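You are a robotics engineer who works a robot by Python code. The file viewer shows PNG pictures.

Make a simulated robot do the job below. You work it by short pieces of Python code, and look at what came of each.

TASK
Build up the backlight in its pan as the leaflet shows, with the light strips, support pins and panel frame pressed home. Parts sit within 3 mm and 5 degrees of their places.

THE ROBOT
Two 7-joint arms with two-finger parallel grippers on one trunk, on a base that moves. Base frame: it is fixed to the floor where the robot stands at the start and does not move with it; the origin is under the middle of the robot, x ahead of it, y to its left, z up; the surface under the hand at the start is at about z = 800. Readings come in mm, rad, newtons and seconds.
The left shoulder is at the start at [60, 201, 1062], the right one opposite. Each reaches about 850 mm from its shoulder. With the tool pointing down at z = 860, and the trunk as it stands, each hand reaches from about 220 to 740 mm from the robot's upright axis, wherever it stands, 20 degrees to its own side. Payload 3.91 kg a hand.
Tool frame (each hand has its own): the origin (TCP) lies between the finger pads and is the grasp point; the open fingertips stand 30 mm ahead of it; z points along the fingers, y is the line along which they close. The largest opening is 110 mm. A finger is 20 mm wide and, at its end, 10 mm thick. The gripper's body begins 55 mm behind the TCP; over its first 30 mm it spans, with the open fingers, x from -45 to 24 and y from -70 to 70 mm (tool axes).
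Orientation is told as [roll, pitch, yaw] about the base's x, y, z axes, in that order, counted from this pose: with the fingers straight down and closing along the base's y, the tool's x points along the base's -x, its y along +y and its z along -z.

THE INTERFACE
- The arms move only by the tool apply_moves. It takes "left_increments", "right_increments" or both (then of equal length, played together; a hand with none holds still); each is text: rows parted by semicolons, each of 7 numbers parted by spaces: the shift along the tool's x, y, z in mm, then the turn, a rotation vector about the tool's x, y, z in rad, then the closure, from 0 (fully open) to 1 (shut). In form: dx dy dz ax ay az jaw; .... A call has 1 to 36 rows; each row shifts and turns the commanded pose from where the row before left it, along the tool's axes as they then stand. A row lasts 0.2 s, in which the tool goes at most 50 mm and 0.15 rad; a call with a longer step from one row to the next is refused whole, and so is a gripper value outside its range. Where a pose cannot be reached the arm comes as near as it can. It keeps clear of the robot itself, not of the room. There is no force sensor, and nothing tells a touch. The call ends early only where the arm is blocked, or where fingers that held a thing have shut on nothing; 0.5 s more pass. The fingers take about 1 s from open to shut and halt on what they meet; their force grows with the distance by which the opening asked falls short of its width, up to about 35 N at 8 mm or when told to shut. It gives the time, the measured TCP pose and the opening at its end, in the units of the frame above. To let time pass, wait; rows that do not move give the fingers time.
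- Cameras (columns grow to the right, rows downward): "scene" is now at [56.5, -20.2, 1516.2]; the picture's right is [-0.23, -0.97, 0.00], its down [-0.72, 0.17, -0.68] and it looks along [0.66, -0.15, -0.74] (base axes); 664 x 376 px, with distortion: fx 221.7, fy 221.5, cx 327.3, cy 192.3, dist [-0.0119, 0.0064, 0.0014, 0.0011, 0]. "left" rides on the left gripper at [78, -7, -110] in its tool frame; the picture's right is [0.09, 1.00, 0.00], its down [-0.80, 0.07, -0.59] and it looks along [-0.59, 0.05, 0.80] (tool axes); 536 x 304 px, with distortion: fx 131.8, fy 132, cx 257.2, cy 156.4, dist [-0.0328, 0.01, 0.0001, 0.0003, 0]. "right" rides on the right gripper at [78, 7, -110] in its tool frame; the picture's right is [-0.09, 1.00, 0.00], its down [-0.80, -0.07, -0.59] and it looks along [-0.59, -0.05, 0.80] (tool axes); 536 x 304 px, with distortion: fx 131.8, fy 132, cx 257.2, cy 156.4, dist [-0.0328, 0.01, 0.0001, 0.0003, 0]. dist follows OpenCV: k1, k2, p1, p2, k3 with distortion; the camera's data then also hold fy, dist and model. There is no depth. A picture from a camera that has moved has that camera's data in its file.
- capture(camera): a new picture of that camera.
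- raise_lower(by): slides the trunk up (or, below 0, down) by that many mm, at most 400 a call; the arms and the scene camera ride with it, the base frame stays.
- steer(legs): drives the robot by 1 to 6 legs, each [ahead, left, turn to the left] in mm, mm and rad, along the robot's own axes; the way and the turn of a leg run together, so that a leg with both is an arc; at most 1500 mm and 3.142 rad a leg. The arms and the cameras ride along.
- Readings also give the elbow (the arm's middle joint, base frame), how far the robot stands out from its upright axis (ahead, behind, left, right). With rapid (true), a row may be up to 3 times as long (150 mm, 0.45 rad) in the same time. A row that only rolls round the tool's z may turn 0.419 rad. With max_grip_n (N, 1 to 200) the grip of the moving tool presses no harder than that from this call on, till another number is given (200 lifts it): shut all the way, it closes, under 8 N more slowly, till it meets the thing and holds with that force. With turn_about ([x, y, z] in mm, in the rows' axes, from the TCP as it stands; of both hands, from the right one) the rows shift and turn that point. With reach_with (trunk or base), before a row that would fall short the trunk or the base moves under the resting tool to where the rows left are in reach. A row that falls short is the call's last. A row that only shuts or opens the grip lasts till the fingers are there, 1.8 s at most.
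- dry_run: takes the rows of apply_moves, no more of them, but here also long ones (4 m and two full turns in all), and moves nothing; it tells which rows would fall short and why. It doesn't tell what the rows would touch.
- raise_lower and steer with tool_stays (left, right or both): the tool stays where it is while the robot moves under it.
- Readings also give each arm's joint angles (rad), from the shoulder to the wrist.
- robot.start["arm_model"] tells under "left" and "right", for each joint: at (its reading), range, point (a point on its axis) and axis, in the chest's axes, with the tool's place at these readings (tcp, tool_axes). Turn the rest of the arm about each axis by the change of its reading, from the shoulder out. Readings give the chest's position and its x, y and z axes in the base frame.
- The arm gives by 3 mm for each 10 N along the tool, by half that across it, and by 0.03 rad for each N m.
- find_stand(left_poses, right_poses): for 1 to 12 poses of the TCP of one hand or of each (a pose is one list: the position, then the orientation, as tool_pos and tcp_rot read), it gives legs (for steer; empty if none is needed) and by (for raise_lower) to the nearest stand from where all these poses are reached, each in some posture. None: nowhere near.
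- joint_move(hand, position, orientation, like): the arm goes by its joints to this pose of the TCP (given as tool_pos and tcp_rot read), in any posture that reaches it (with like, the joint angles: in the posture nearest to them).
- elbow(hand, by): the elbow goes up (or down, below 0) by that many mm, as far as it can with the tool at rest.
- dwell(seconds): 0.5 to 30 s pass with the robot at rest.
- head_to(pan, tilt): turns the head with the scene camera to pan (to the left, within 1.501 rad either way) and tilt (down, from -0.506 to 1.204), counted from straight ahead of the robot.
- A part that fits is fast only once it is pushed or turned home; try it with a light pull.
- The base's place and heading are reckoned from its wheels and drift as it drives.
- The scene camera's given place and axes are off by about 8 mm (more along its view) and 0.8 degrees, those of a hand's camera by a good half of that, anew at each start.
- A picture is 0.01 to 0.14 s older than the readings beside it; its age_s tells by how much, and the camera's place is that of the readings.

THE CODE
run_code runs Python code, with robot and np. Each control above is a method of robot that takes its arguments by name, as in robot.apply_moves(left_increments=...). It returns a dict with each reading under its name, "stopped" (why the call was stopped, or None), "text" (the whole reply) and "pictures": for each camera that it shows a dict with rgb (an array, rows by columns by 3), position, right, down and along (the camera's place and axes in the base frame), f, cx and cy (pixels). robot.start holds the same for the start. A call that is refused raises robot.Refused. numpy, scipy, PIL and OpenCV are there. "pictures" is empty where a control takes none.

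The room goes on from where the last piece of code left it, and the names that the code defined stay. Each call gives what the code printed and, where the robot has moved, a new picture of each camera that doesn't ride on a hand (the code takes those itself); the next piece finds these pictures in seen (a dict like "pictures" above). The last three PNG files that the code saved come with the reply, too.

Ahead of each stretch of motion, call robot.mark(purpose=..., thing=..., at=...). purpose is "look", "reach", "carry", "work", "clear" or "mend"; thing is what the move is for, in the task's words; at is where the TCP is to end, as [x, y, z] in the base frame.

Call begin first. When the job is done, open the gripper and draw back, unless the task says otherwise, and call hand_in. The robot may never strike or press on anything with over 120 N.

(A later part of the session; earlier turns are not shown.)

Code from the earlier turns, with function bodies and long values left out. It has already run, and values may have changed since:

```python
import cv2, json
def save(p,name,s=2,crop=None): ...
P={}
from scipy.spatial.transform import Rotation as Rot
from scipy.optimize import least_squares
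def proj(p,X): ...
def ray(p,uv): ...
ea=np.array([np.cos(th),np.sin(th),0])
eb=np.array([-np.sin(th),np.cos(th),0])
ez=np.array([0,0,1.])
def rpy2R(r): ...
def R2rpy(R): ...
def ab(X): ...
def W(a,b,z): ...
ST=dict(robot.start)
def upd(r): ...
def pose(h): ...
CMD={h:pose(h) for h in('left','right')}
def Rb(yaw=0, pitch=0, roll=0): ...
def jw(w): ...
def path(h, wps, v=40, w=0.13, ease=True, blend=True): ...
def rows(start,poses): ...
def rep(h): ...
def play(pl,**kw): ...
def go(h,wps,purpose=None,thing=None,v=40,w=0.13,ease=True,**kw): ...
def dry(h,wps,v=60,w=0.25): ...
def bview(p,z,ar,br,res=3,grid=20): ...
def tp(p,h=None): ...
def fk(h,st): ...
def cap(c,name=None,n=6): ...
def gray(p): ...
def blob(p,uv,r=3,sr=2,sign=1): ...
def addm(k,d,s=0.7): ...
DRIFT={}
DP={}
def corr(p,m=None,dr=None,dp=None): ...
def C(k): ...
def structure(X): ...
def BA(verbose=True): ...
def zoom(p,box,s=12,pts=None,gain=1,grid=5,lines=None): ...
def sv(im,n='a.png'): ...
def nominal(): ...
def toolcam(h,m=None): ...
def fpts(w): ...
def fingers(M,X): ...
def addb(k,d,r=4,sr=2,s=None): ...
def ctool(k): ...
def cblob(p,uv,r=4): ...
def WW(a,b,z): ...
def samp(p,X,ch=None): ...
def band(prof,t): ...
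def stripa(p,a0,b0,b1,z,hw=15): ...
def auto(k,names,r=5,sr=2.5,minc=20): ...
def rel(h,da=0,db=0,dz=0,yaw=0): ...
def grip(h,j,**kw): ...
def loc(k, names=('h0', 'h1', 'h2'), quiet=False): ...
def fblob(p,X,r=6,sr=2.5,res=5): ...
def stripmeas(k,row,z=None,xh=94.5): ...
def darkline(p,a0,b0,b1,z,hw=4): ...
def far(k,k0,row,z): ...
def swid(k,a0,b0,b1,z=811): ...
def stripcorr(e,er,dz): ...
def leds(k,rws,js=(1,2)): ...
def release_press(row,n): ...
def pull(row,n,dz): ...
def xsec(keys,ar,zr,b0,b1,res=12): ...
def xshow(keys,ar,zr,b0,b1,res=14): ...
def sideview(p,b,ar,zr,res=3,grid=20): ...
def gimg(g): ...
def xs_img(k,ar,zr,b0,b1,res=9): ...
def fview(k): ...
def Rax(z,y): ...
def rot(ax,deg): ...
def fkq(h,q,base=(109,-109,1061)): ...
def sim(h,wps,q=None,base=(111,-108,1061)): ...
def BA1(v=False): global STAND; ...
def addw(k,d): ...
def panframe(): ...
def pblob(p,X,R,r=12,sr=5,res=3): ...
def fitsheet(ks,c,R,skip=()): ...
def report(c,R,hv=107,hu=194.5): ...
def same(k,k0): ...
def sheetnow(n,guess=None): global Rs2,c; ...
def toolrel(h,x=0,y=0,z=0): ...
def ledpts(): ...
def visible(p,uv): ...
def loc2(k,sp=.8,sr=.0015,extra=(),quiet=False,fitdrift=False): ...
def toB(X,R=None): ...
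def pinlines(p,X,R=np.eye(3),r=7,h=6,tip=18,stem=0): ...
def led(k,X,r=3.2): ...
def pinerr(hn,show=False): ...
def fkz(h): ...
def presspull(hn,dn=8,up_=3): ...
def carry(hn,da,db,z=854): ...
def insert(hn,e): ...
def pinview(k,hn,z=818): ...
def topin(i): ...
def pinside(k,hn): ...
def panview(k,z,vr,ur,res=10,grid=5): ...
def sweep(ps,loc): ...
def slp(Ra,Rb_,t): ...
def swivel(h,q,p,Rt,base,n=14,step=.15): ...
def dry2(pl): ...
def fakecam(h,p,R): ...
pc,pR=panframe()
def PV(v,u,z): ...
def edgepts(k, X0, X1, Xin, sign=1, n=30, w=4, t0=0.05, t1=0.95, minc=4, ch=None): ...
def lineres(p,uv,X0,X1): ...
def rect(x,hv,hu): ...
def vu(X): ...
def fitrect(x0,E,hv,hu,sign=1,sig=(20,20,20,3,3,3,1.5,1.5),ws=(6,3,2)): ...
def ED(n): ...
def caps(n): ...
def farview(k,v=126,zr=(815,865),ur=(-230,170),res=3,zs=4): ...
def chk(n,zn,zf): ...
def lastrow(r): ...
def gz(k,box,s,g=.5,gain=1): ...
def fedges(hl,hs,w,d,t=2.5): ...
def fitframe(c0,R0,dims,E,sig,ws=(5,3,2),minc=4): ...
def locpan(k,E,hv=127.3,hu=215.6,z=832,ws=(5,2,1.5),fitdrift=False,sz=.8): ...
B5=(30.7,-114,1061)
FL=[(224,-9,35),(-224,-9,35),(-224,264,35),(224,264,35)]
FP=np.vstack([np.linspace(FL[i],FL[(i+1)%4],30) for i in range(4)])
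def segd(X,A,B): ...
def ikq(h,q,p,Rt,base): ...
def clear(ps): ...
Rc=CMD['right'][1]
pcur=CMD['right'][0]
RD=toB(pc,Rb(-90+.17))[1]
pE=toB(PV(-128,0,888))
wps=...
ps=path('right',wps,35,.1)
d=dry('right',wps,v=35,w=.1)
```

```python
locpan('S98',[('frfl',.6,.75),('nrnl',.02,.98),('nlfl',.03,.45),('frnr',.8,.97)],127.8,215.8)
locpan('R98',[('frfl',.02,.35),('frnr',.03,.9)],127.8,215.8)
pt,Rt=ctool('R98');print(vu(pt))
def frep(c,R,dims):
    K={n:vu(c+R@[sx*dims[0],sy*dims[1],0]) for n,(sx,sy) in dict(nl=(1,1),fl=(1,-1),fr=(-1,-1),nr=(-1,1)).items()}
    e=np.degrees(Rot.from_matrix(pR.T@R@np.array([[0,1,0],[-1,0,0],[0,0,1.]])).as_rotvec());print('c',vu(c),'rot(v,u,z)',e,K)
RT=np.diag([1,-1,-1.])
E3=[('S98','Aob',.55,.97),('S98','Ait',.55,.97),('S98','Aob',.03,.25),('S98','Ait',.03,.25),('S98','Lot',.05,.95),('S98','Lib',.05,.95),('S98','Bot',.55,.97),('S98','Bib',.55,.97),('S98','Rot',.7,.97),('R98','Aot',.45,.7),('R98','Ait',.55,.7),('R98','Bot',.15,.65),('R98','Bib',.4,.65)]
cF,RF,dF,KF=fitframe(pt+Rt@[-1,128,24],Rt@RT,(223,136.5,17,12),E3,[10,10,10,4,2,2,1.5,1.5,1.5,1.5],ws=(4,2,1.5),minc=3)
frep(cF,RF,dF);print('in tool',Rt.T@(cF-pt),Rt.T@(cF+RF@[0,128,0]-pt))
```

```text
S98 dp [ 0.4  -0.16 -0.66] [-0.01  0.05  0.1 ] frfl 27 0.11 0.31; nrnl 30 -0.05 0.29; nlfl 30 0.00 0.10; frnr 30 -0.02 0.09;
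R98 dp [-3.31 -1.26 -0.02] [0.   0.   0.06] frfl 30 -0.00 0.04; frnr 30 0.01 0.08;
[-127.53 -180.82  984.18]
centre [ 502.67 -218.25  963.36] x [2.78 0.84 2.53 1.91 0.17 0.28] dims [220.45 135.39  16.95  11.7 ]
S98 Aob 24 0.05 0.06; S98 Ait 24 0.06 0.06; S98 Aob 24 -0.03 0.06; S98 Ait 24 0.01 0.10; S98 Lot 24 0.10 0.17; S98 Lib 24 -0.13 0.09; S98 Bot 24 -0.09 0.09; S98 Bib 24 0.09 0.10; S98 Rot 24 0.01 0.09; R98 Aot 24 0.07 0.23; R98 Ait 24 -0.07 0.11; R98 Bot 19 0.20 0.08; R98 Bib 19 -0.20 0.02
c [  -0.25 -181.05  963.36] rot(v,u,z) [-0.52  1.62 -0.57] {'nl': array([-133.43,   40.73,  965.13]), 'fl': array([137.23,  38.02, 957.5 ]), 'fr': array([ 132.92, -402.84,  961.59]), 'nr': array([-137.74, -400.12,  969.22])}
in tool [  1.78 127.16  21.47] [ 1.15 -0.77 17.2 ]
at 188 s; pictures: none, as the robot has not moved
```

```python
R1=rot(ez,.4)@rot(eb,-1)@rot(ea,.3)@CMD['right'][1];pcur=CMD['right'][0]
wps=[(pcur+W(0,80,-84),R1,None,30),(pcur+W(0,181,-100),R1,None,25)]
clear(path('right',wps,35,.1));d=dry('right',wps)
if 'every row' in d['text']:
    r=go('right',wps,'carry','panel frame',v=35,w=.1);lastrow(r)
    caps(99);same('L99','L94')
    save(P['S99'],'s.png',2);save(P['R99'],'r.png',2);save(P['L99'],'l.png',3)
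```

```text
[ 385. -220.  974.] armR 240 armL 168 fingL 86 zmin 939 over rack 939 a 375..651 [-0.65  0.37 -0.29  2.08  2.85 -0.86 -0.97]
[ 385. -199.  953.] armR 240 armL 174 fingL 66 zmin 917 over rack 917 a 376..651 [-0.67  0.45 -0.27  2.08  2.85 -0.78 -0.92]
[ 385. -179.  931.] armR 240 armL 184 fingL 46 zmin 895 over rack - a 376..651 [-0.69  0.54 -0.26  2.08  2.86 -0.7  -0.88]
[ 385. -158.  909.] armR 240 armL 199 fingL 37 zmin 873 over rack - a 377..650 [-0.71  0.63 -0.25  2.07  2.87 -0.63 -0.83]
[ 385. -135.  899.] armR 240 armL 206 fingL 39 zmin 862 over rack - a 377..650 [-0.74  0.69 -0.24  2.03  2.88 -0.61 -0.79]
[ 385. -110.  895.] armR 240 armL 209 fingL 40 zmin 858 over rack - a 377..650 [-0.78  0.75 -0.22  1.98  2.9  -0.62 -0.75]
[385. -86. 891.] armR 240 armL 215 fingL 52 zmin 854 over rack - a 377..650 [-0.81  0.8  -0.21  1.93  2.91 -0.64 -0.71]
[385. -61. 887.] armR 240 armL 223 fingL 71 zmin 850 over rack - a 377..650 [-0.84  0.85 -0.19  1.87  2.93 -0.65 -0.68]
[385. -49. 885.] armR 240 armL 228 fingL 76 zmin 848 over rack - a 377..650 [-0.86  0.87 -0.19  1.84  2.94 -0.66 -0.66]
8 every row is in reach
right abz [381.45 -47.34 883.7 ] err [-3.55  1.66 -1.3 ] rot err deg [-0.02 -0.21 -0.78] w 16.7 q [-0.586, 0.883, 0.204, 1.838, 2.503, -0.768, -0.293] chest [57.8, -101.8, 1061.9] t 189.7 stopped None
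['left_elbow: [244.0, 109.1, 1346.7]', 'right_elbow: [360.6, -169.5, 1313.6]']
at 190 s; pictures: scene, s.png, r.png, l.png
```

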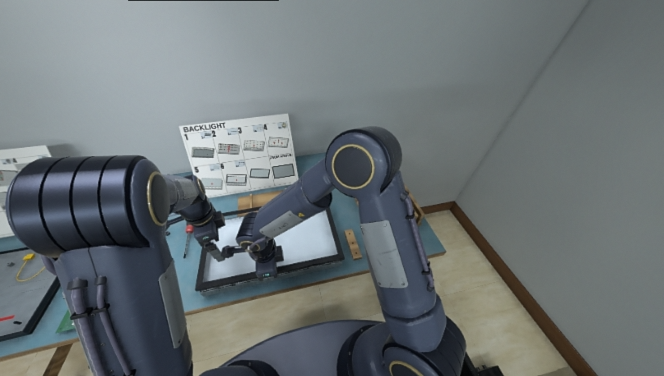

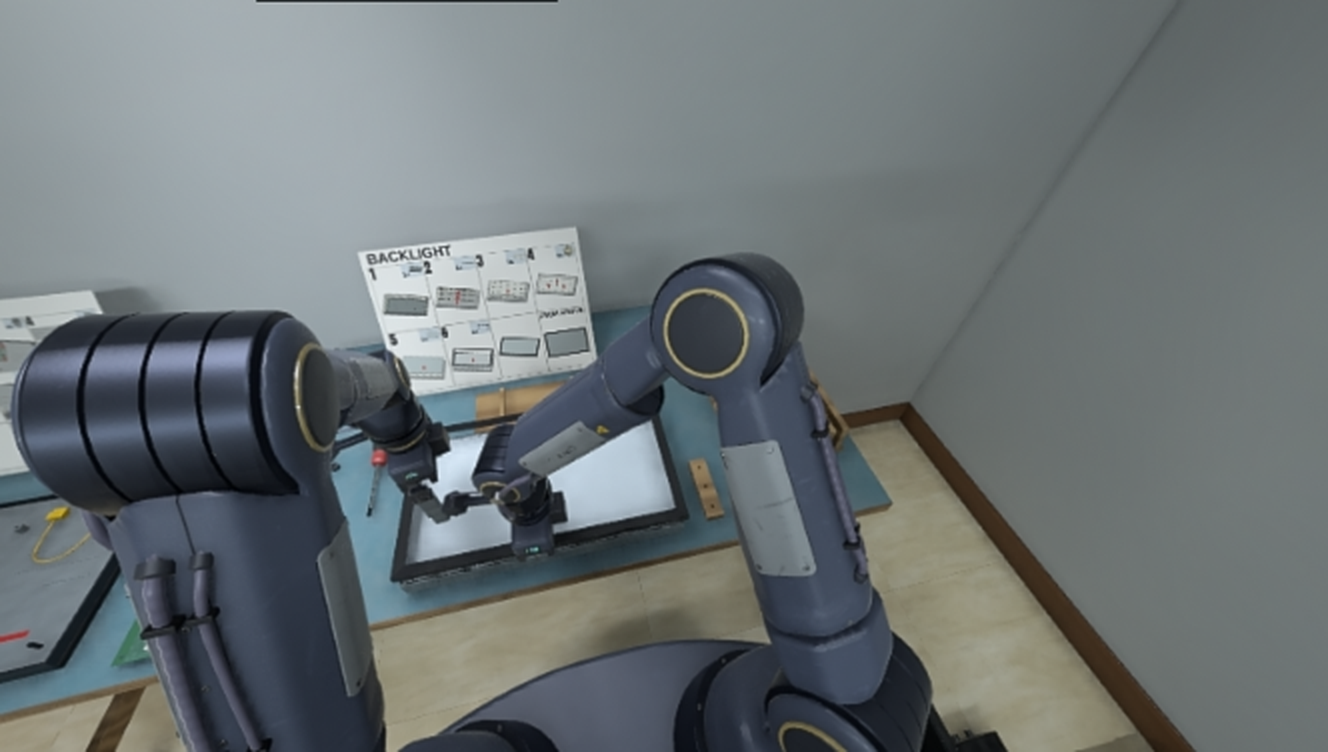

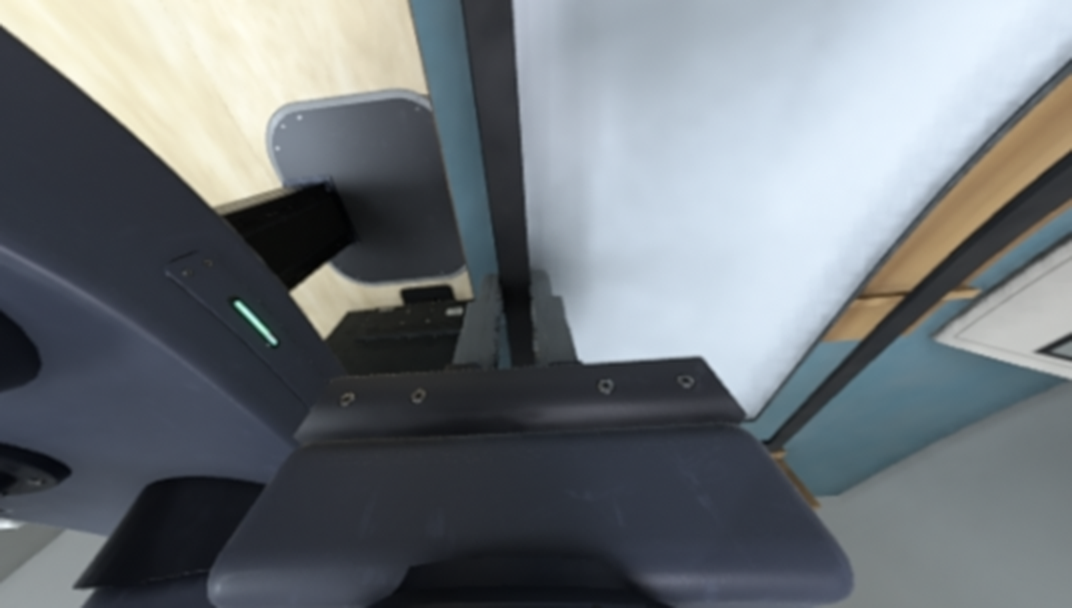

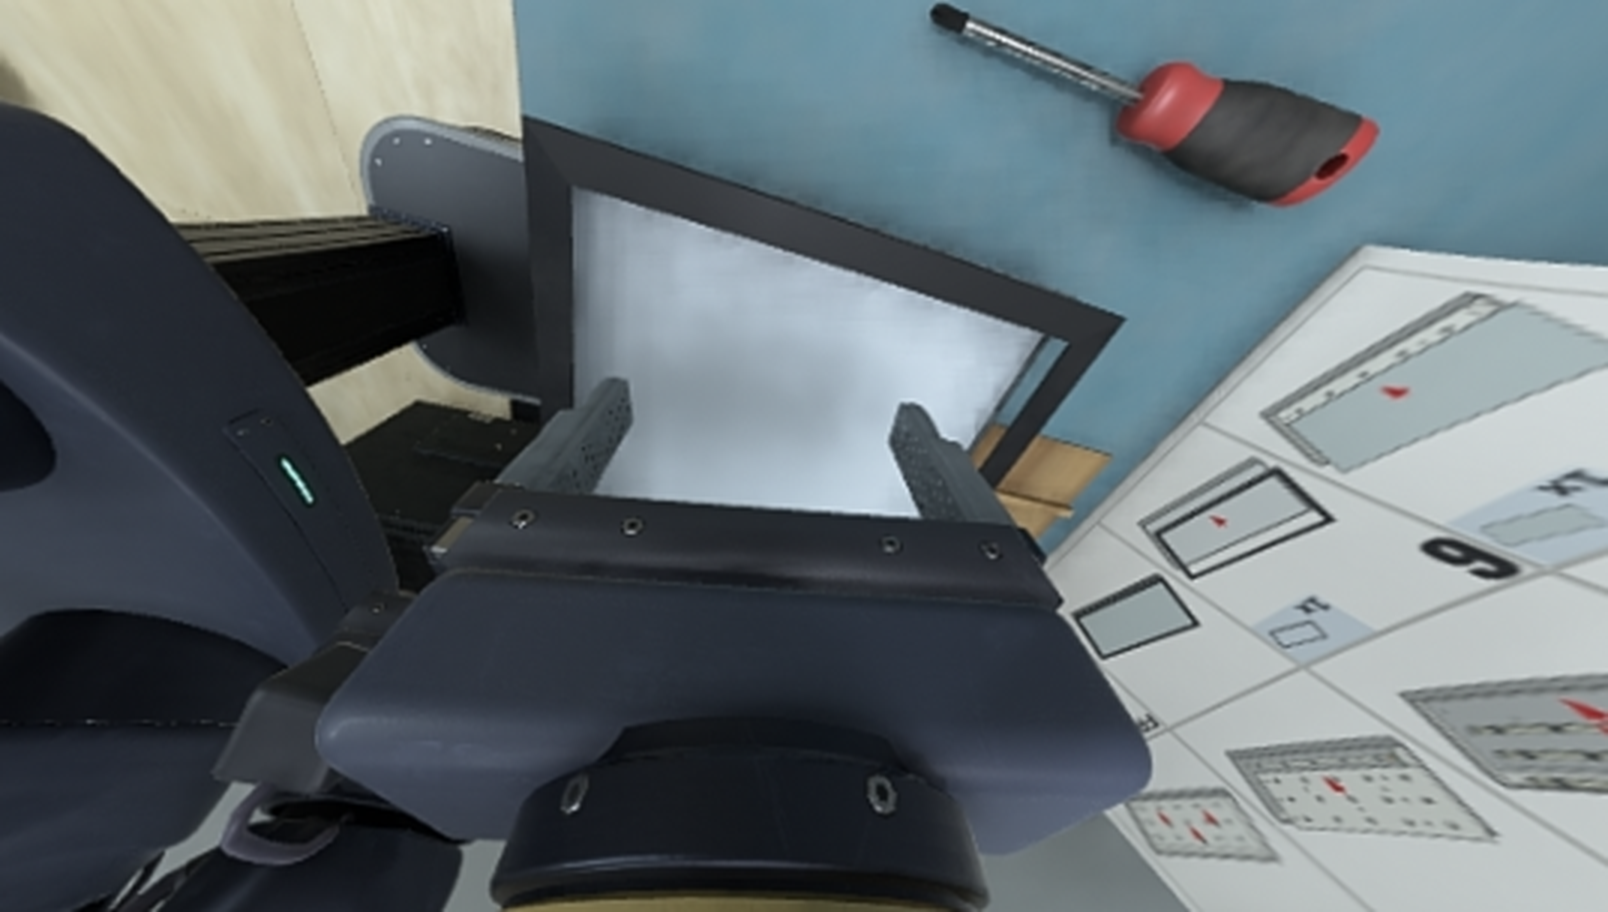

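```python
def reg(k,k0,boxes,quiet=False):
    same(k,k0);g0=gray(P[k0]).astype(np.float32);g1=gray(P[k]).astype(np.float32)
    def nz(g):
        m=cv2.GaussianBlur(g,(0,0),4);s=np.sqrt(cv2.GaussianBlur((g-m)**2,(0,0),6))+4;return np.clip(128+45*(g-m)/s,0,255).astype(np.uint8)
    m=np.zeros(g0.shape,np.uint8)
    for x0,y0,x1,y1 in boxes:m[y0:y1,x0:x1]=1
    a=cv2.goodFeaturesToTrack(g0,200,.01,4,mask=m);b,s,e=cv2.calcOpticalFlowPyrLK(nz(g0),nz(g1),a,None,winSize=(11,11),maxLevel=1)
    ok=(s.ravel()==1)&(e.ravel()<7)&(np.linalg.norm((b-a)[:,0],axis=1)<4);a=a[ok,0].astype(float);b=b[ok,0].astype(float)
    p0=C(k0);d=ray(p0,a);d/=np.linalg.norm(d,axis=1)[:,None];t=np.clip((815-p0['position'][2])/np.minimum(d[:,2],-.05),0,1500);t=np.minimum(t,np.where(d@ea>0,(840-p0['position']@ea)/np.maximum(d@ea,1e-3),1e4));X=p0['position']+d*t[:,None]
    dr=DRIFT[P[k]['stand']];x0=DP.get(k0,np.zeros(6))
    f=lambda x:np.r_[((proj(corr(P[k],None,dr,x0+x),X)-b)/.1).ravel(),x/np.array([1.5,1.5,1,.002,.002,.002])]
    so=least_squares(f,np.zeros(6),loss='soft_l1',x_scale=[1,1,1,.002,.002,.002]);DP[k]=x0+so.x
    if not quiet: print('reg',k,len(a),'shift',np.median(b-a,0),'rms %.2f'%(.1*np.median(np.abs(so.fun[:-6]))),ab(so.x[:3]),np.degrees(ab(so.x[3:])))
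BS=[(180,110,300,192),(342,225,365,262),(170,215,200,262),(190,262,360,325),(410,200,470,260)];BL=[(300,0,536,150),(370,150,536,220),(160,0,185,30)]
reg('S99','S94',BS);reg('L99','L94',BL)
pt,Rt=ctool('R99');print(vu(pt),vu(C('L99')['position']))
def EF(n):
    S,L,R='S%d'%n,'L%d'%n,'R%d'%n
    return [(S,'Ait',.66,.97),(S,'Ait',.03,.4),(S,'Lot',.62,.97),(S,'Lib',.65,.97),(S,'Rot',.2,.97),(S,'Rib',.2,.97),(S,'Bot',.62,.85),
    (L,'Lot',.03,.97),(L,'Lit',.08,.97),(L,'Ait',.75,.98),(L,'Bot',.78,.98),(L,'Bib',.82,.98),(L,'Aot',.96,.995),(R,'Aot',.45,.7),(R,'Ait',.55,.7),(R,'Bot',.15,.65),(R,'Bib',.4,.65)]
cF,RF,dF,KF=fitframe(pt+Rt@[1.5,128,22],Rt@RT,(222,136,17.5,12),EF(99),[10,10,10,4,2,2,2,2,1.5,1.5],ws=(3,2,1.5),minc=3)
frep(cF,RF,dF);print('in tool',Rt.T@(cF-pt),Rt.T@(cF+RF@[0,128,0]-pt))
sv(panview('L99',cF[2],(-160,160),(100,240),5,10),'a.png');sv(panview('S99',cF[2],(-170,170),(-260,260),3,20),'b.png')
```

```text
reg S99 127 shift [ 0.11 -0.05] rms 0.02 [-0.23  0.09  0.39] [-0.01  0.01  0.03]
reg L99 89 shift [0.17 0.27] rms 0.02 [0.3  0.16 0.01] [-0.01  0.08  0.02]
[-123.72    0.09  884.02] [ -34.45  223.22 1054.33]
centre [504.06 -40.23 863.9 ] x [-3.36  3.03 -0.65  0.39 -0.06  0.44] dims [222.99 133.58  17.43  12.  ]
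S99 Ait 24 -0.13 0.06; S99 Ait 24 -0.19 0.06; S99 Lot 24 -0.15 0.10; S99 Lib 24 -0.08 0.06; S99 Rot 24 0.08 0.25; S99 Rib 24 -0.06 0.08; S99 Bot 24 -0.17 0.10; L99 Lot 24 0.11 0.17; L99 Lit 24 -0.02 0.08; L99 Ait 24 0.08 0.21; L99 Bot 24 -0.23 0.04; L99 Bib 24 0.24 0.04; L99 Aot 24 -0.22 0.09; R99 Aot 24 0.08 0.27; R99 Ait 24 0.15 0.14; R99 Bot 19 0.15 0.06; R99 Bib 20 0.01 0.09
c [  1.65  -3.04 863.9 ] rot(v,u,z) [ 0.19 -0.77 -0.16] {'nl': array([-131.31,  220.32,  862.85]), 'fl': array([135.83, 219.58, 866.44]), 'fr': array([ 134.62, -226.39,  864.95]), 'nr': array([-132.52, -225.65,  861.37])}
in tool [ -1.86 124.97  22.65] [-2.85 -3.03 21.77]
at 190 s; pictures: a.png, b.png
```

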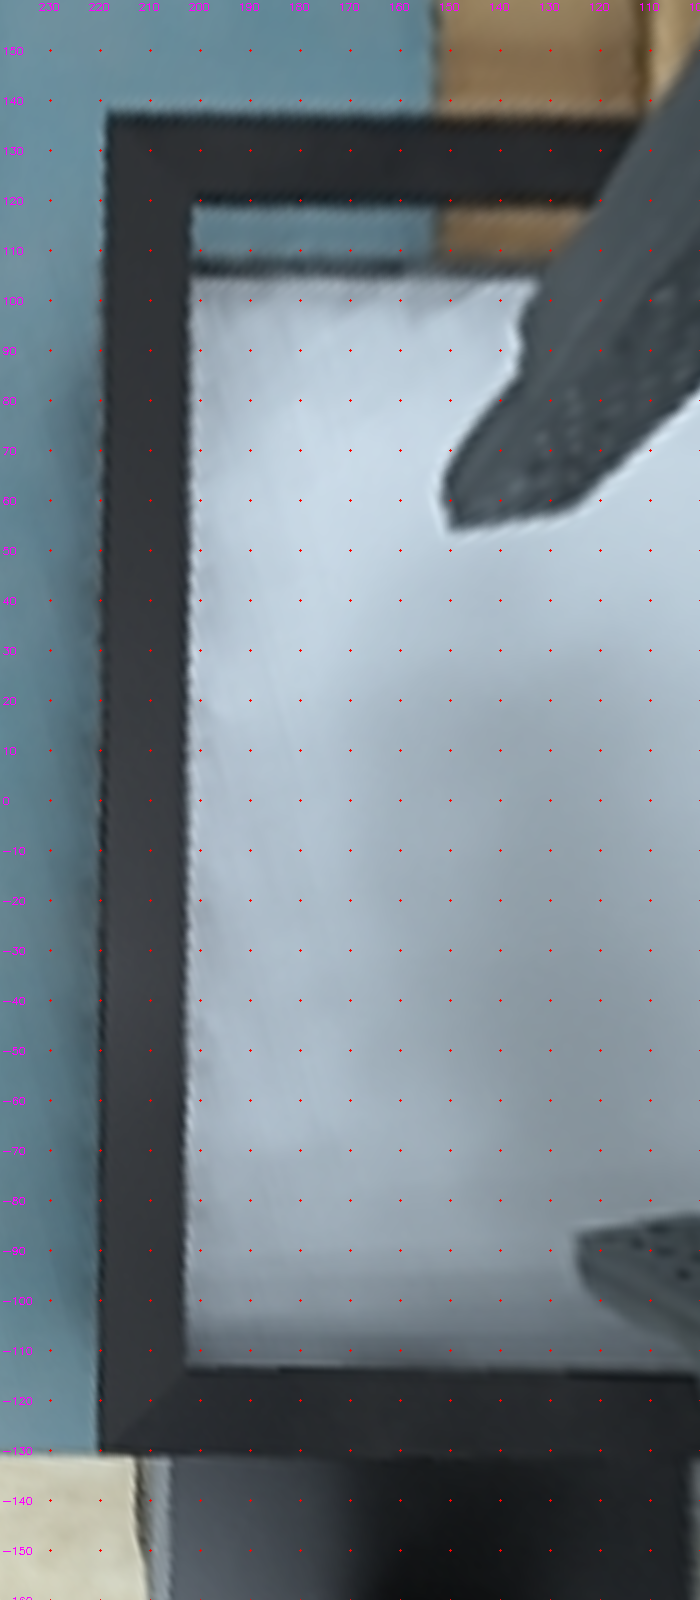

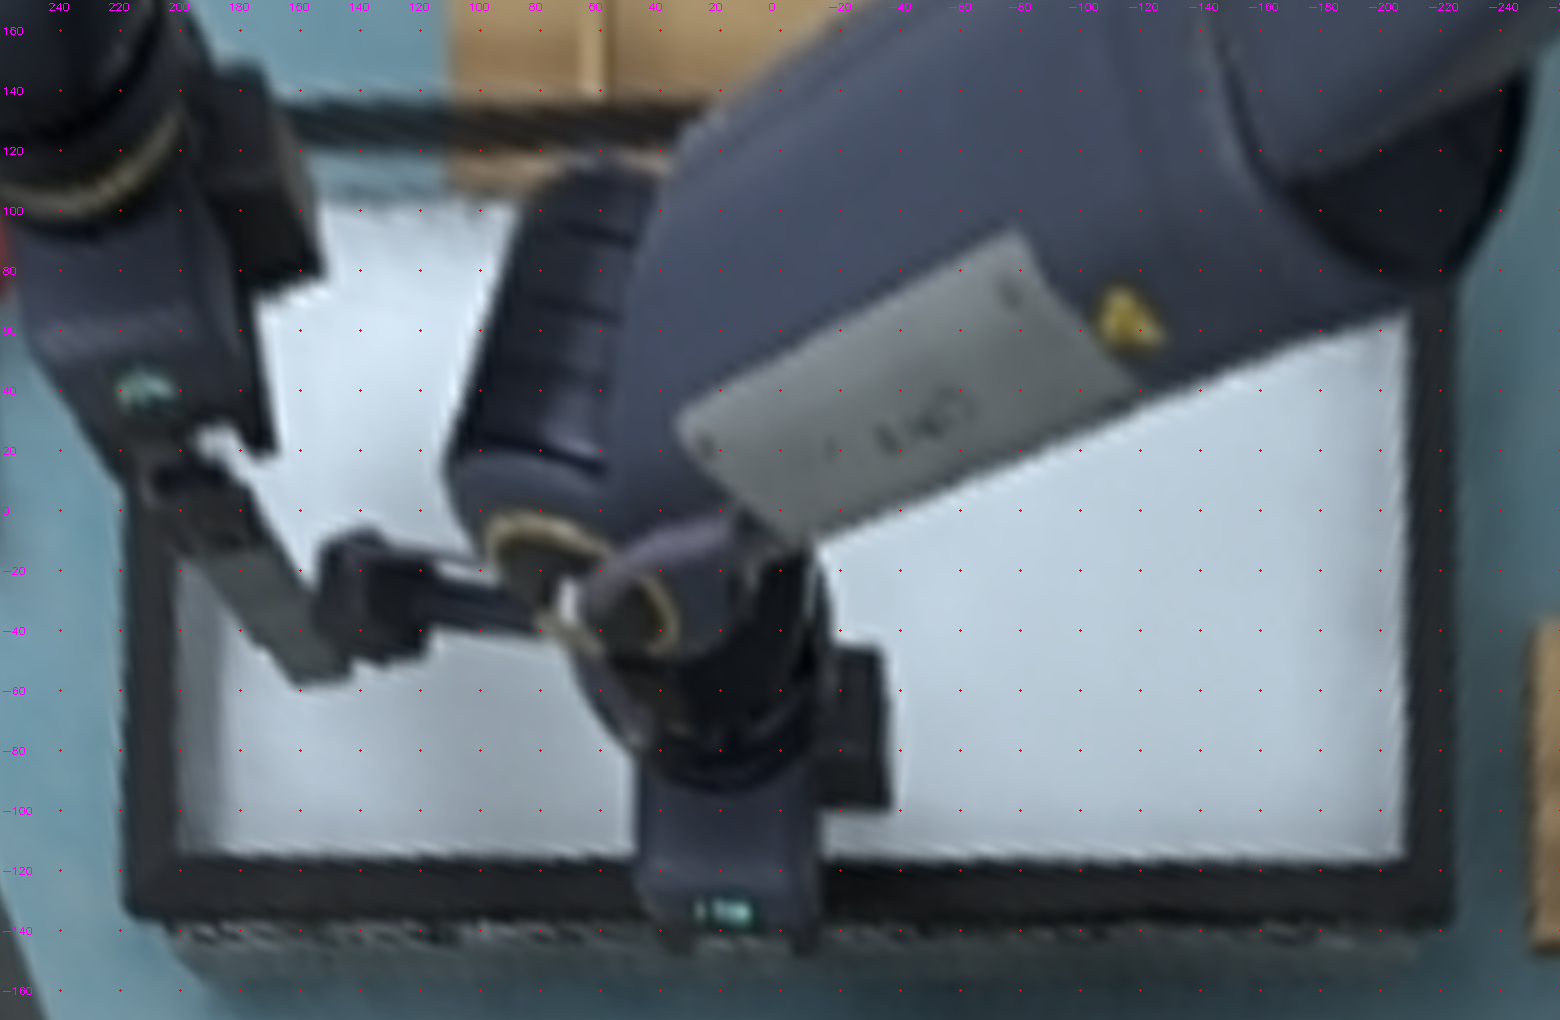

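```python
def fitframe2(c0,R0,dims,E,sig,ws=(3,2,1.5),minc=3,free=None,extra=()):
    x=np.zeros(16)
    def mk(x):
        R=R0@Rot.from_rotvec(np.radians(x[3:6])).as_matrix();c=c0+R0@x[:3];return c,R,{k:c+v@R.T for k,v in fedges(*(np.array(dims)+x[6:10]),t=2).items()}
    def cam(k,x): return corr(P[k],None,DRIFT[P[k]['stand']],np.r_[x[10:13],np.radians(x[13:16])]) if k==free else C(k)
    for w in ws:
        c,R,K=mk(x);O=[(k,e,edgepts(k,K[e][0],K[e][1],K[e[0]+'m'],-1,24,w,t0,t1,minc)) for k,e,t0,t1 in E];O=[o for o in O if len(o[2])>2]
        O2=[(k,A,B,edgepts(k,A,B,PV(0,0,832),1,20,w)) for k,A,B in extra]
        def f(x):
            c,R,K=mk(x);cs={k:cam(k,x) for k in set(o[0] for o in O)}
            return np.concatenate([lineres(cs[k],uv,*K[e])/.8 for k,e,uv in O]+[lineres(cs[k],uv,A,B)/.8 for k,A,B,uv in O2]+[x/np.r_[sig,3,3,1,.15,.15,.2]])
        x=least_squares(f,x,loss='soft_l1',f_scale=.7).x
        if free: DP[free]=np.r_[x[10:13],np.radians(x[13:16])]
    c,R,K=mk(x);print('dims',np.array(dims)+x[6:10],'free',ab(x[10:13]),x[13:])
    print('; '.join('%s %s %d %.2f %.2f'%(k,e,len(uv),np.median(lineres(C(k),uv,*K[e])),np.std(lineres(C(k),uv,*K[e]))) for k,e,uv in O));frep(c,R,np.array(dims)+x[6:10]);return c,R,np.array(dims)+x[6:10],K
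cF,RF,dF,KF=fitframe2(cF,RF,(222.5,135,17.5,12),EF(99),[10,10,10,4,2,2,2,2,1.5,1.5],free='R99',extra=[('R99',PV(127.3,-200,832),PV(127.3,60,832))])
pt,Rt=ctool('R99');print(vu(pt),Rt.T@(cF-pt),Rt.T@(cF+RF@[0,126,0]-pt))
```

```text
dims [223.09 135.26  17.59  12.  ] free [-0.38 -0.02 -0.42] [0.02 0.2  0.02]
S99 Ait 24 -0.00 0.05; S99 Ait 24 0.03 0.06; S99 Lot 24 -0.06 0.06; S99 Lib 24 -0.00 0.09; S99 Rot 24 0.09 0.24; S99 Rib 24 -0.07 0.08; S99 Bot 24 -0.12 0.10; L99 Lot 24 0.06 0.10; L99 Lit 24 -0.04 0.06; L99 Ait 24 0.17 0.15; L99 Bot 24 -0.04 0.05; L99 Bib 24 0.12 0.03; L99 Aot 24 -0.14 0.09; R99 Aot 24 0.09 0.22; R99 Ait 24 -0.07 0.11; R99 Bot 19 0.17 0.11; R99 Bib 20 -0.15 0.07
c [  2.48  -3.15 862.4 ] rot(v,u,z) [ 0.03  0.01 -0.3 ] {'nl': array([-131.61,  220.64,  862.54]), 'fl': array([138.9 , 219.23, 862.51]), 'fr': array([ 136.57, -226.94,  862.27]), 'nr': array([-133.94, -225.53,  862.3 ])}
[-124.42    0.2   883.53] [ -2.14 126.55  23.27] [-2.76  0.57 21.11]
at 190 s; pictures: none, as the robot has not moved
```

```python
r=go('right',[rel('right',-2.6,2.6,-14,yaw=.3)],'carry','panel frame',v=6);lastrow(r)
def meas(n,d=(0,0,0),sig=[5,5,5,2,2,2,.3,.3,.3,.3]):
    global cF,RF,KF
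    caps(n);reg('S%d'%n,'S94',BS,True);reg('L%d'%n,'L94',BL,True)
    E=[e for e in EF(n) if e[1]!='Bib'];E=[(k,e,.8,.99) if (k[0],e)==('L','Aot') else (k,e,a,b) for k,e,a,b in E]
    cF,RF,_,KF=fitframe2(cF+W(*d),RF,dF,E,sig,free='R%d'%n,ws=(2,1.5,1.2))
    pt,Rt=ctool('R%d'%n);print('tool',vu(pt),Rt.T@(cF+RF@[0,126,0]-pt))
meas(100,(-2.5,3.1,-14))
sv(panview('L100',cF[2],(-160,160),(100,240),5,10),'a.png');save(P['R100'],'r.png',2)
```

```text
right abz [382.   -44.49 870.9 ] err [-0.4   1.91 -0.1 ] rot err deg [-0.02 -0.32 -1.08] w 16.7 q [-0.59, 0.918, 0.19, 1.836, 2.484, -0.737, -0.274] chest [57.7, -101.9, 1061.9] t 190.8 stopped None
['left_elbow: [244.0, 109.1, 1346.7]', 'right_elbow: [364.2, -158.4, 1306.0]']
dims [223.04 135.18  17.65  12.  ] free [-0.68  0.02 -0.4 ] [-0.    0.12 -0.01]
S100 Ait 24 0.01 0.05; S100 Ait 24 0.02 0.06; S100 Lot 24 0.02 0.07; S100 Lib 24 0.04 0.08; S100 Rot 24 0.08 0.08; S100 Rib 24 -0.08 0.06; S100 Bot 24 -0.11 0.06; L100 Lot 24 -0.01 0.07; L100 Lit 24 -0.02 0.07; L100 Ait 24 0.24 0.12; L100 Bot 24 -0.00 0.05; L100 Aot 24 -0.19 0.11; R100 Aot 24 0.11 0.24; R100 Ait 24 -0.07 0.09; R100 Bot 19 0.03 0.10
c [  1.98  -0.81 849.07] rot(v,u,z) [-0.01 -0.09 -0.32] {'nl': array([-131.97,  222.97,  848.81]), 'fl': array([138.39, 221.47, 849.24]), 'fr': array([ 135.92, -224.6 ,  849.33]), 'nr': array([-134.43, -223.1 ,  848.9 ])}
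tool [-124.83    2.48  869.83] [-2.66  0.46 20.96]
at 191 s; pictures: scene, a.png, r.png
```

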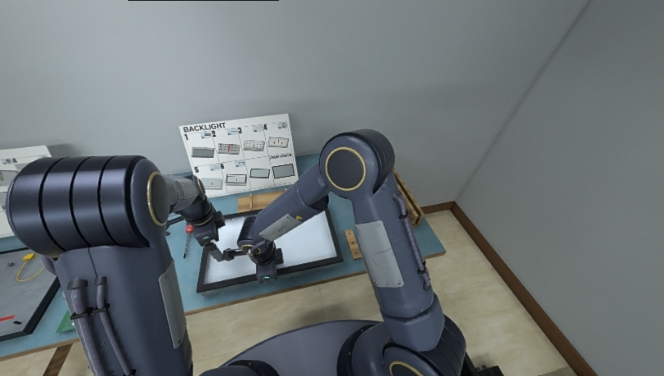

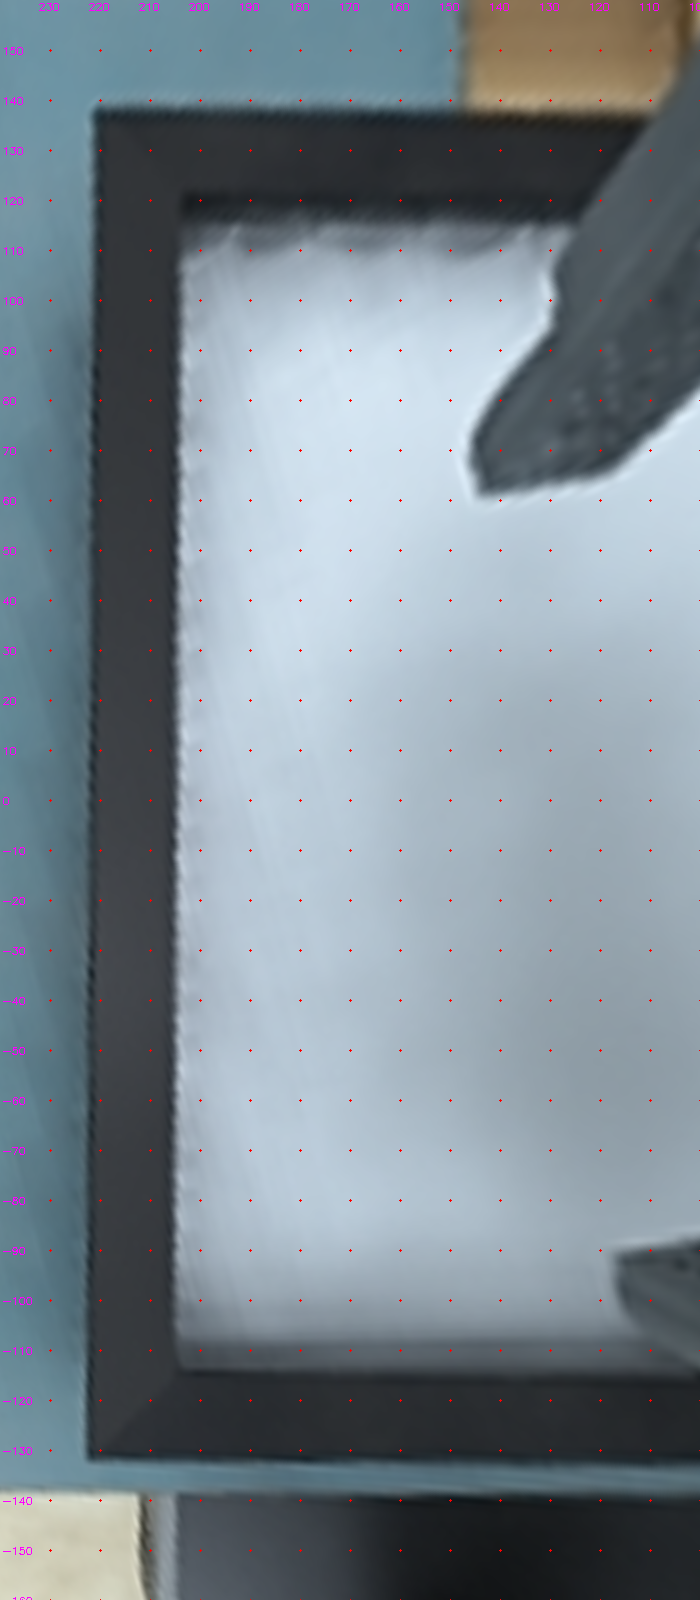

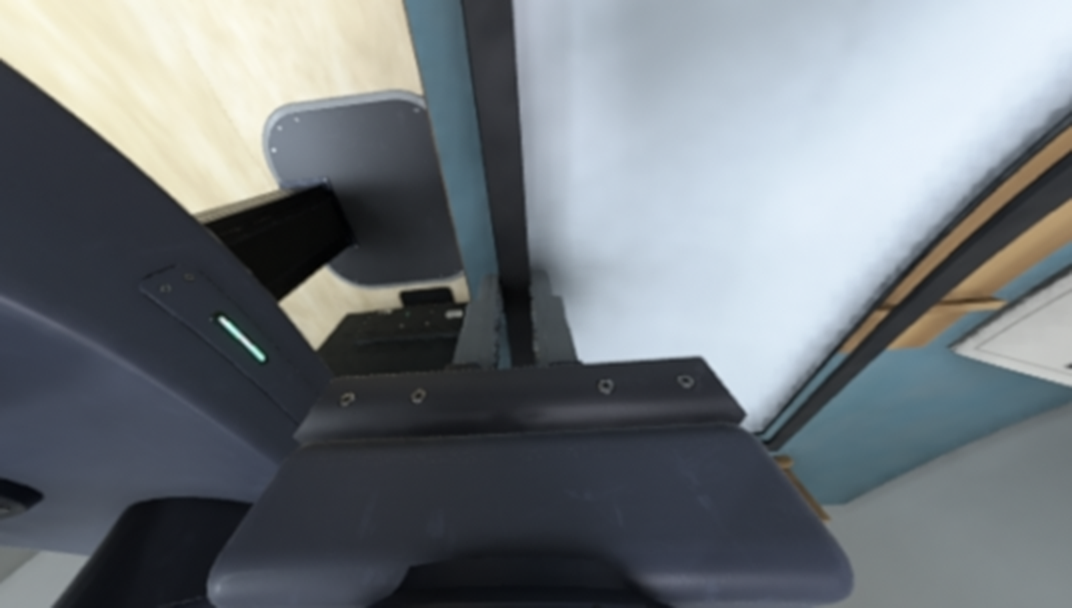

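```python
r=go('right',[rel('right',-2.1,.2,-1.5,yaw=.32)],'carry','panel frame',v=2);lastrow(r)
meas(101,(-2,.8,-1.5))
```

```text
right abz [379.54 -43.62 868.6 ] err [-0.76  2.58 -0.9 ] rot err deg [-0.25 -0.38 -0.95] w 16.7 q [-0.597, 0.92, 0.188, 1.841, 2.477, -0.733, -0.272] chest [57.7, -101.9, 1061.9] t 191.7 stopped None
['left_elbow: [244.0, 109.1, 1346.7]', 'right_elbow: [361.5, -158.0, 1306.6]']
dims [222.99 135.23  17.62  12.  ] free [-0.39 -0.   -0.2 ] [ 0.01  0.06 -0.1 ]
S101 Ait 24 0.05 0.06; S101 Ait 24 0.02 0.06; S101 Lot 24 0.02 0.07; S101 Lib 24 -0.00 0.17; S101 Rot 24 0.13 0.09; S101 Rib 24 -0.06 0.07; S101 Bot 24 -0.12 0.07; L101 Lot 24 -0.02 0.07; L101 Lit 24 0.01 0.06; L101 Ait 24 0.15 0.18; L101 Bot 24 0.02 0.06; L101 Aot 24 -0.13 0.09; R101 Aot 24 0.07 0.24; R101 Ait 24 -0.05 0.08; R101 Bot 12 0.07 0.01
c [  0.41   0.23 848.72] rot(v,u,z) [-0.26 -0.25  0.18] {'nl': array([-135.51,  222.79,  847.1 ]), 'fl': array([134.95, 223.64, 848.29]), 'fr': array([ 136.33, -222.33,  850.34]), 'nr': array([-134.13, -223.17,  849.15])}
tool [-126.51    3.1   869.39] [-3.26  0.42 21.24]
at 192 s; pictures: scene
```

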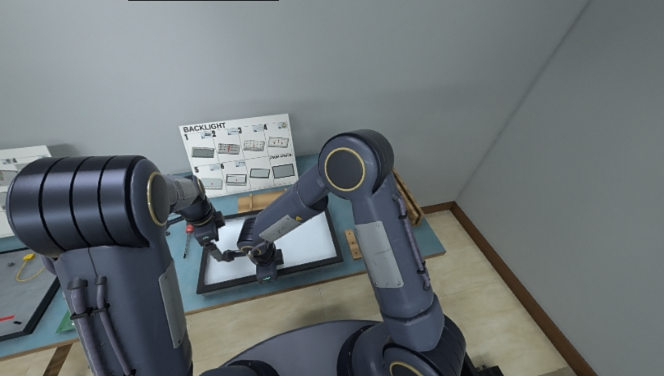

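```python
p_,R_=rel('right',-.4,0,-6.5,yaw=-.1)
r=go('right',[(p_,rot(eb,.3)@R_)],'carry','panel frame',v=2);lastrow(r)
def EF(n):
    S,L,R='S%d'%n,'L%d'%n,'R%d'%n
    return [(S,'Ait',.66,.97),(S,'Ait',.03,.4),(S,'Lot',.62,.97),(S,'Rot',.25,.97),(S,'Rib',.25,.97),(S,'Bot',.62,.85),
    (L,'Lot',.03,.97),(L,'Lit',.08,.97),(L,'Ait',.75,.98),(L,'Bot',.78,.98),(L,'Aot',.96,.995),(R,'Aot',.45,.7),(R,'Ait',.55,.7),(R,'Bot',.15,.65)]
meas(102,(-.4,0,-6.5))
sv(panview('L102',cF[2],(-160,160),(100,240),5,10),'a.png');save(P['R102'],'r.png',2);sv(gz('S102',(190,245,360,305),8,.8,2),'b.png')
```

```text
right abz [379.58 -44.25 862.9 ] err [-0.32  1.95 -0.1 ] rot err deg [ 0.32 -0.5  -0.85] w 16.7 q [-0.588, 0.929, 0.187, 1.848, 2.466, -0.707, -0.267] chest [57.7, -101.8, 1061.9] t 192.9 stopped None
['left_elbow: [244.0, 109.1, 1346.7]', 'right_elbow: [365.3, -155.8, 1301.7]']
dims [223.01 135.16  17.61  12.  ] free [-1.1   0.06 -0.52] [-0.    0.16 -0.03]
S102 Ait 24 0.03 0.06; S102 Ait 24 0.01 0.07; S102 Lot 24 0.02 0.07; S102 Rot 24 0.11 0.06; S102 Rib 24 -0.07 0.06; S102 Bot 24 -0.10 0.07; L102 Lot 24 -0.00 0.07; L102 Lit 24 -0.03 0.06; L102 Ait 24 0.12 0.14; L102 Bot 24 -0.03 0.05; L102 Aot 24 -0.14 0.09; R102 Aot 24 0.07 0.18; R102 Ait 24 -0.07 0.08; R102 Bot 19 0.04 0.11
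c [ -0.41   0.02 842.44] rot(v,u,z) [ 0.37 -0.2   0.16] {'nl': array([-136.2 ,  222.65,  843.43]), 'fl': array([134.12, 223.41, 844.36]), 'fr': array([ 135.38, -222.61,  841.45]), 'nr': array([-134.95, -223.37,  840.52])}
tool [-127.24    1.86  862.87] [-2.44  0.41 20.85]
at 193 s; pictures: scene, a.png, r.png, b.png
```

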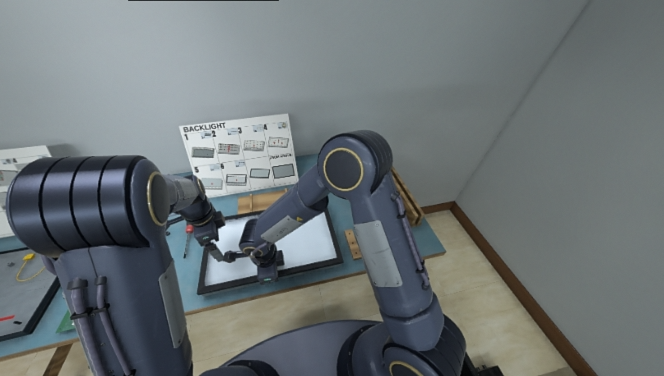

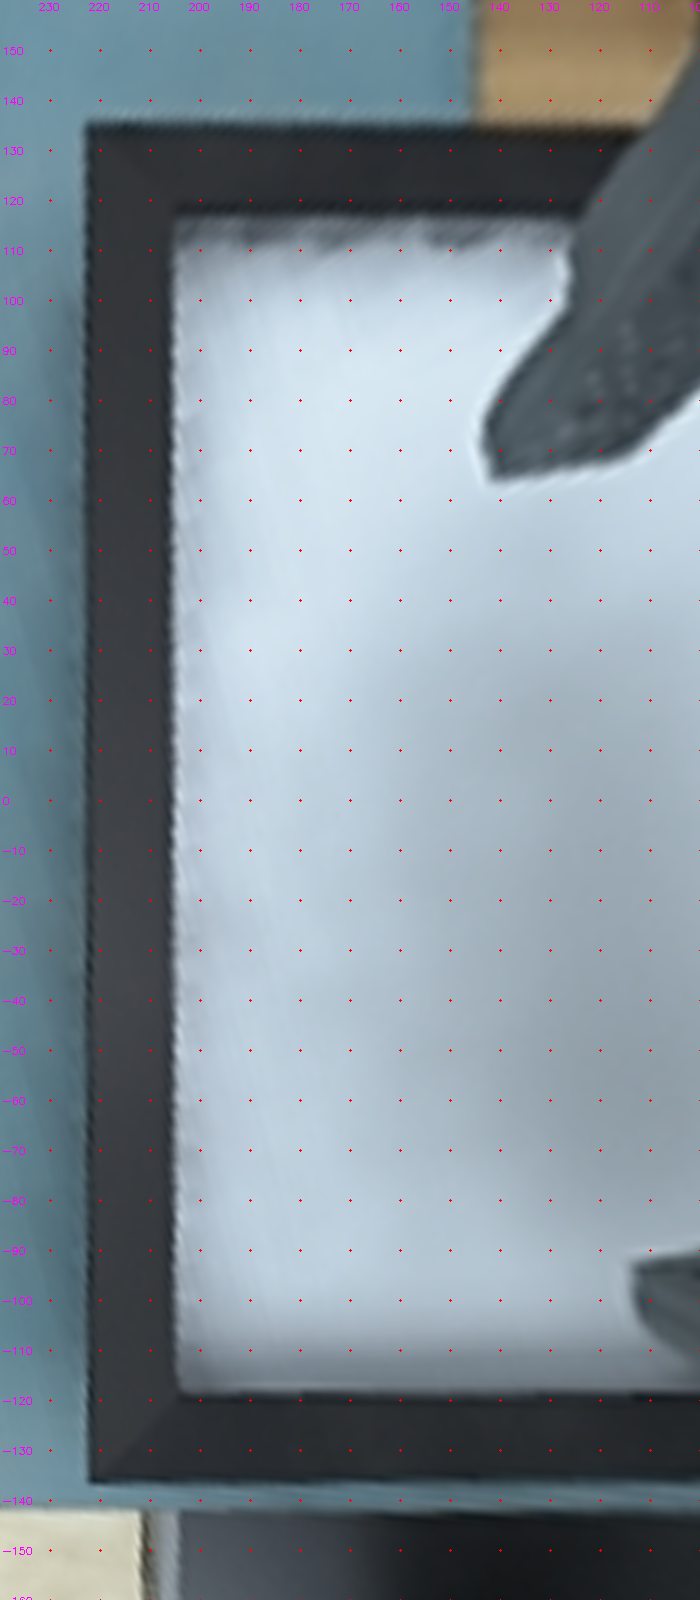

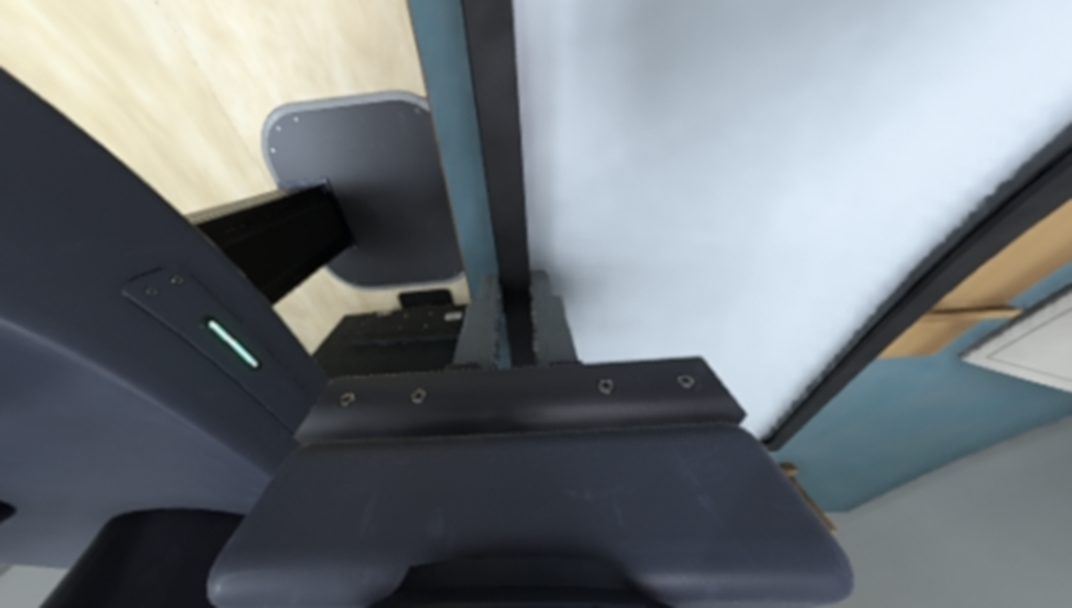

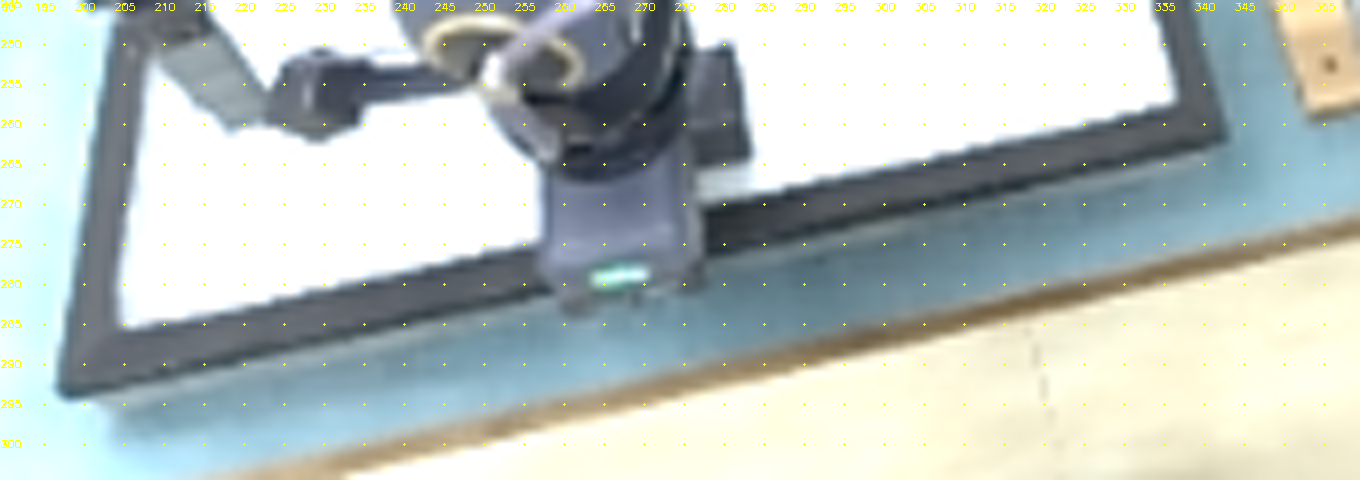

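```python
p_,R_=rel('right',.7,.3,-.8,yaw=-.35)
r=go('right',[(p_,rot(eb,.3)@R_)],'carry','panel frame',v=1,w=.004);lastrow(r)
meas(103,(.4,0,-1))
```

```text
right abz [379.94 -44.45 860.6 ] err [-0.66  1.45 -1.6 ] rot err deg [ 0.2  -0.52 -0.72] w 16.7 q [-0.585, 0.934, 0.188, 1.845, 2.471, -0.712, -0.269] chest [57.6, -101.8, 1061.9] t 193.9 stopped None
['left_elbow: [244.0, 109.1, 1346.7]', 'right_elbow: [364.6, -156.5, 1301.8]']
dims [222.98 135.19  17.56  12.  ] free [-1.1   0.05 -0.19] [-0.01  0.07 -0.01]
S103 Ait 24 0.01 0.06; S103 Ait 24 0.04 0.06; S103 Lot 24 0.00 0.07; S103 Rot 24 0.11 0.05; S103 Rib 24 -0.05 0.06; S103 Bot 24 -0.07 0.07; L103 Lot 24 -0.00 0.06; L103 Lit 24 -0.04 0.05; L103 Ait 24 0.13 0.16; L103 Bot 24 -0.02 0.04; L103 Aot 24 -0.10 0.11; R103 Aot 24 0.12 0.22; R103 Ait 24 -0.07 0.08; R103 Bot 19 0.02 0.11
c [ -0.34  -0.31 841.34] rot(v,u,z) [0.6  0.03 0.02] {'nl': array([-135.62,  222.6 ,  843.73]), 'fl': array([134.76, 222.71, 843.59]), 'fr': array([ 134.94, -223.22,  838.94]), 'nr': array([-135.43, -223.33,  839.08])}
tool [-127.07    2.16  861.97] [-2.76  0.45 20.54]
at 194 s; pictures: scene
```

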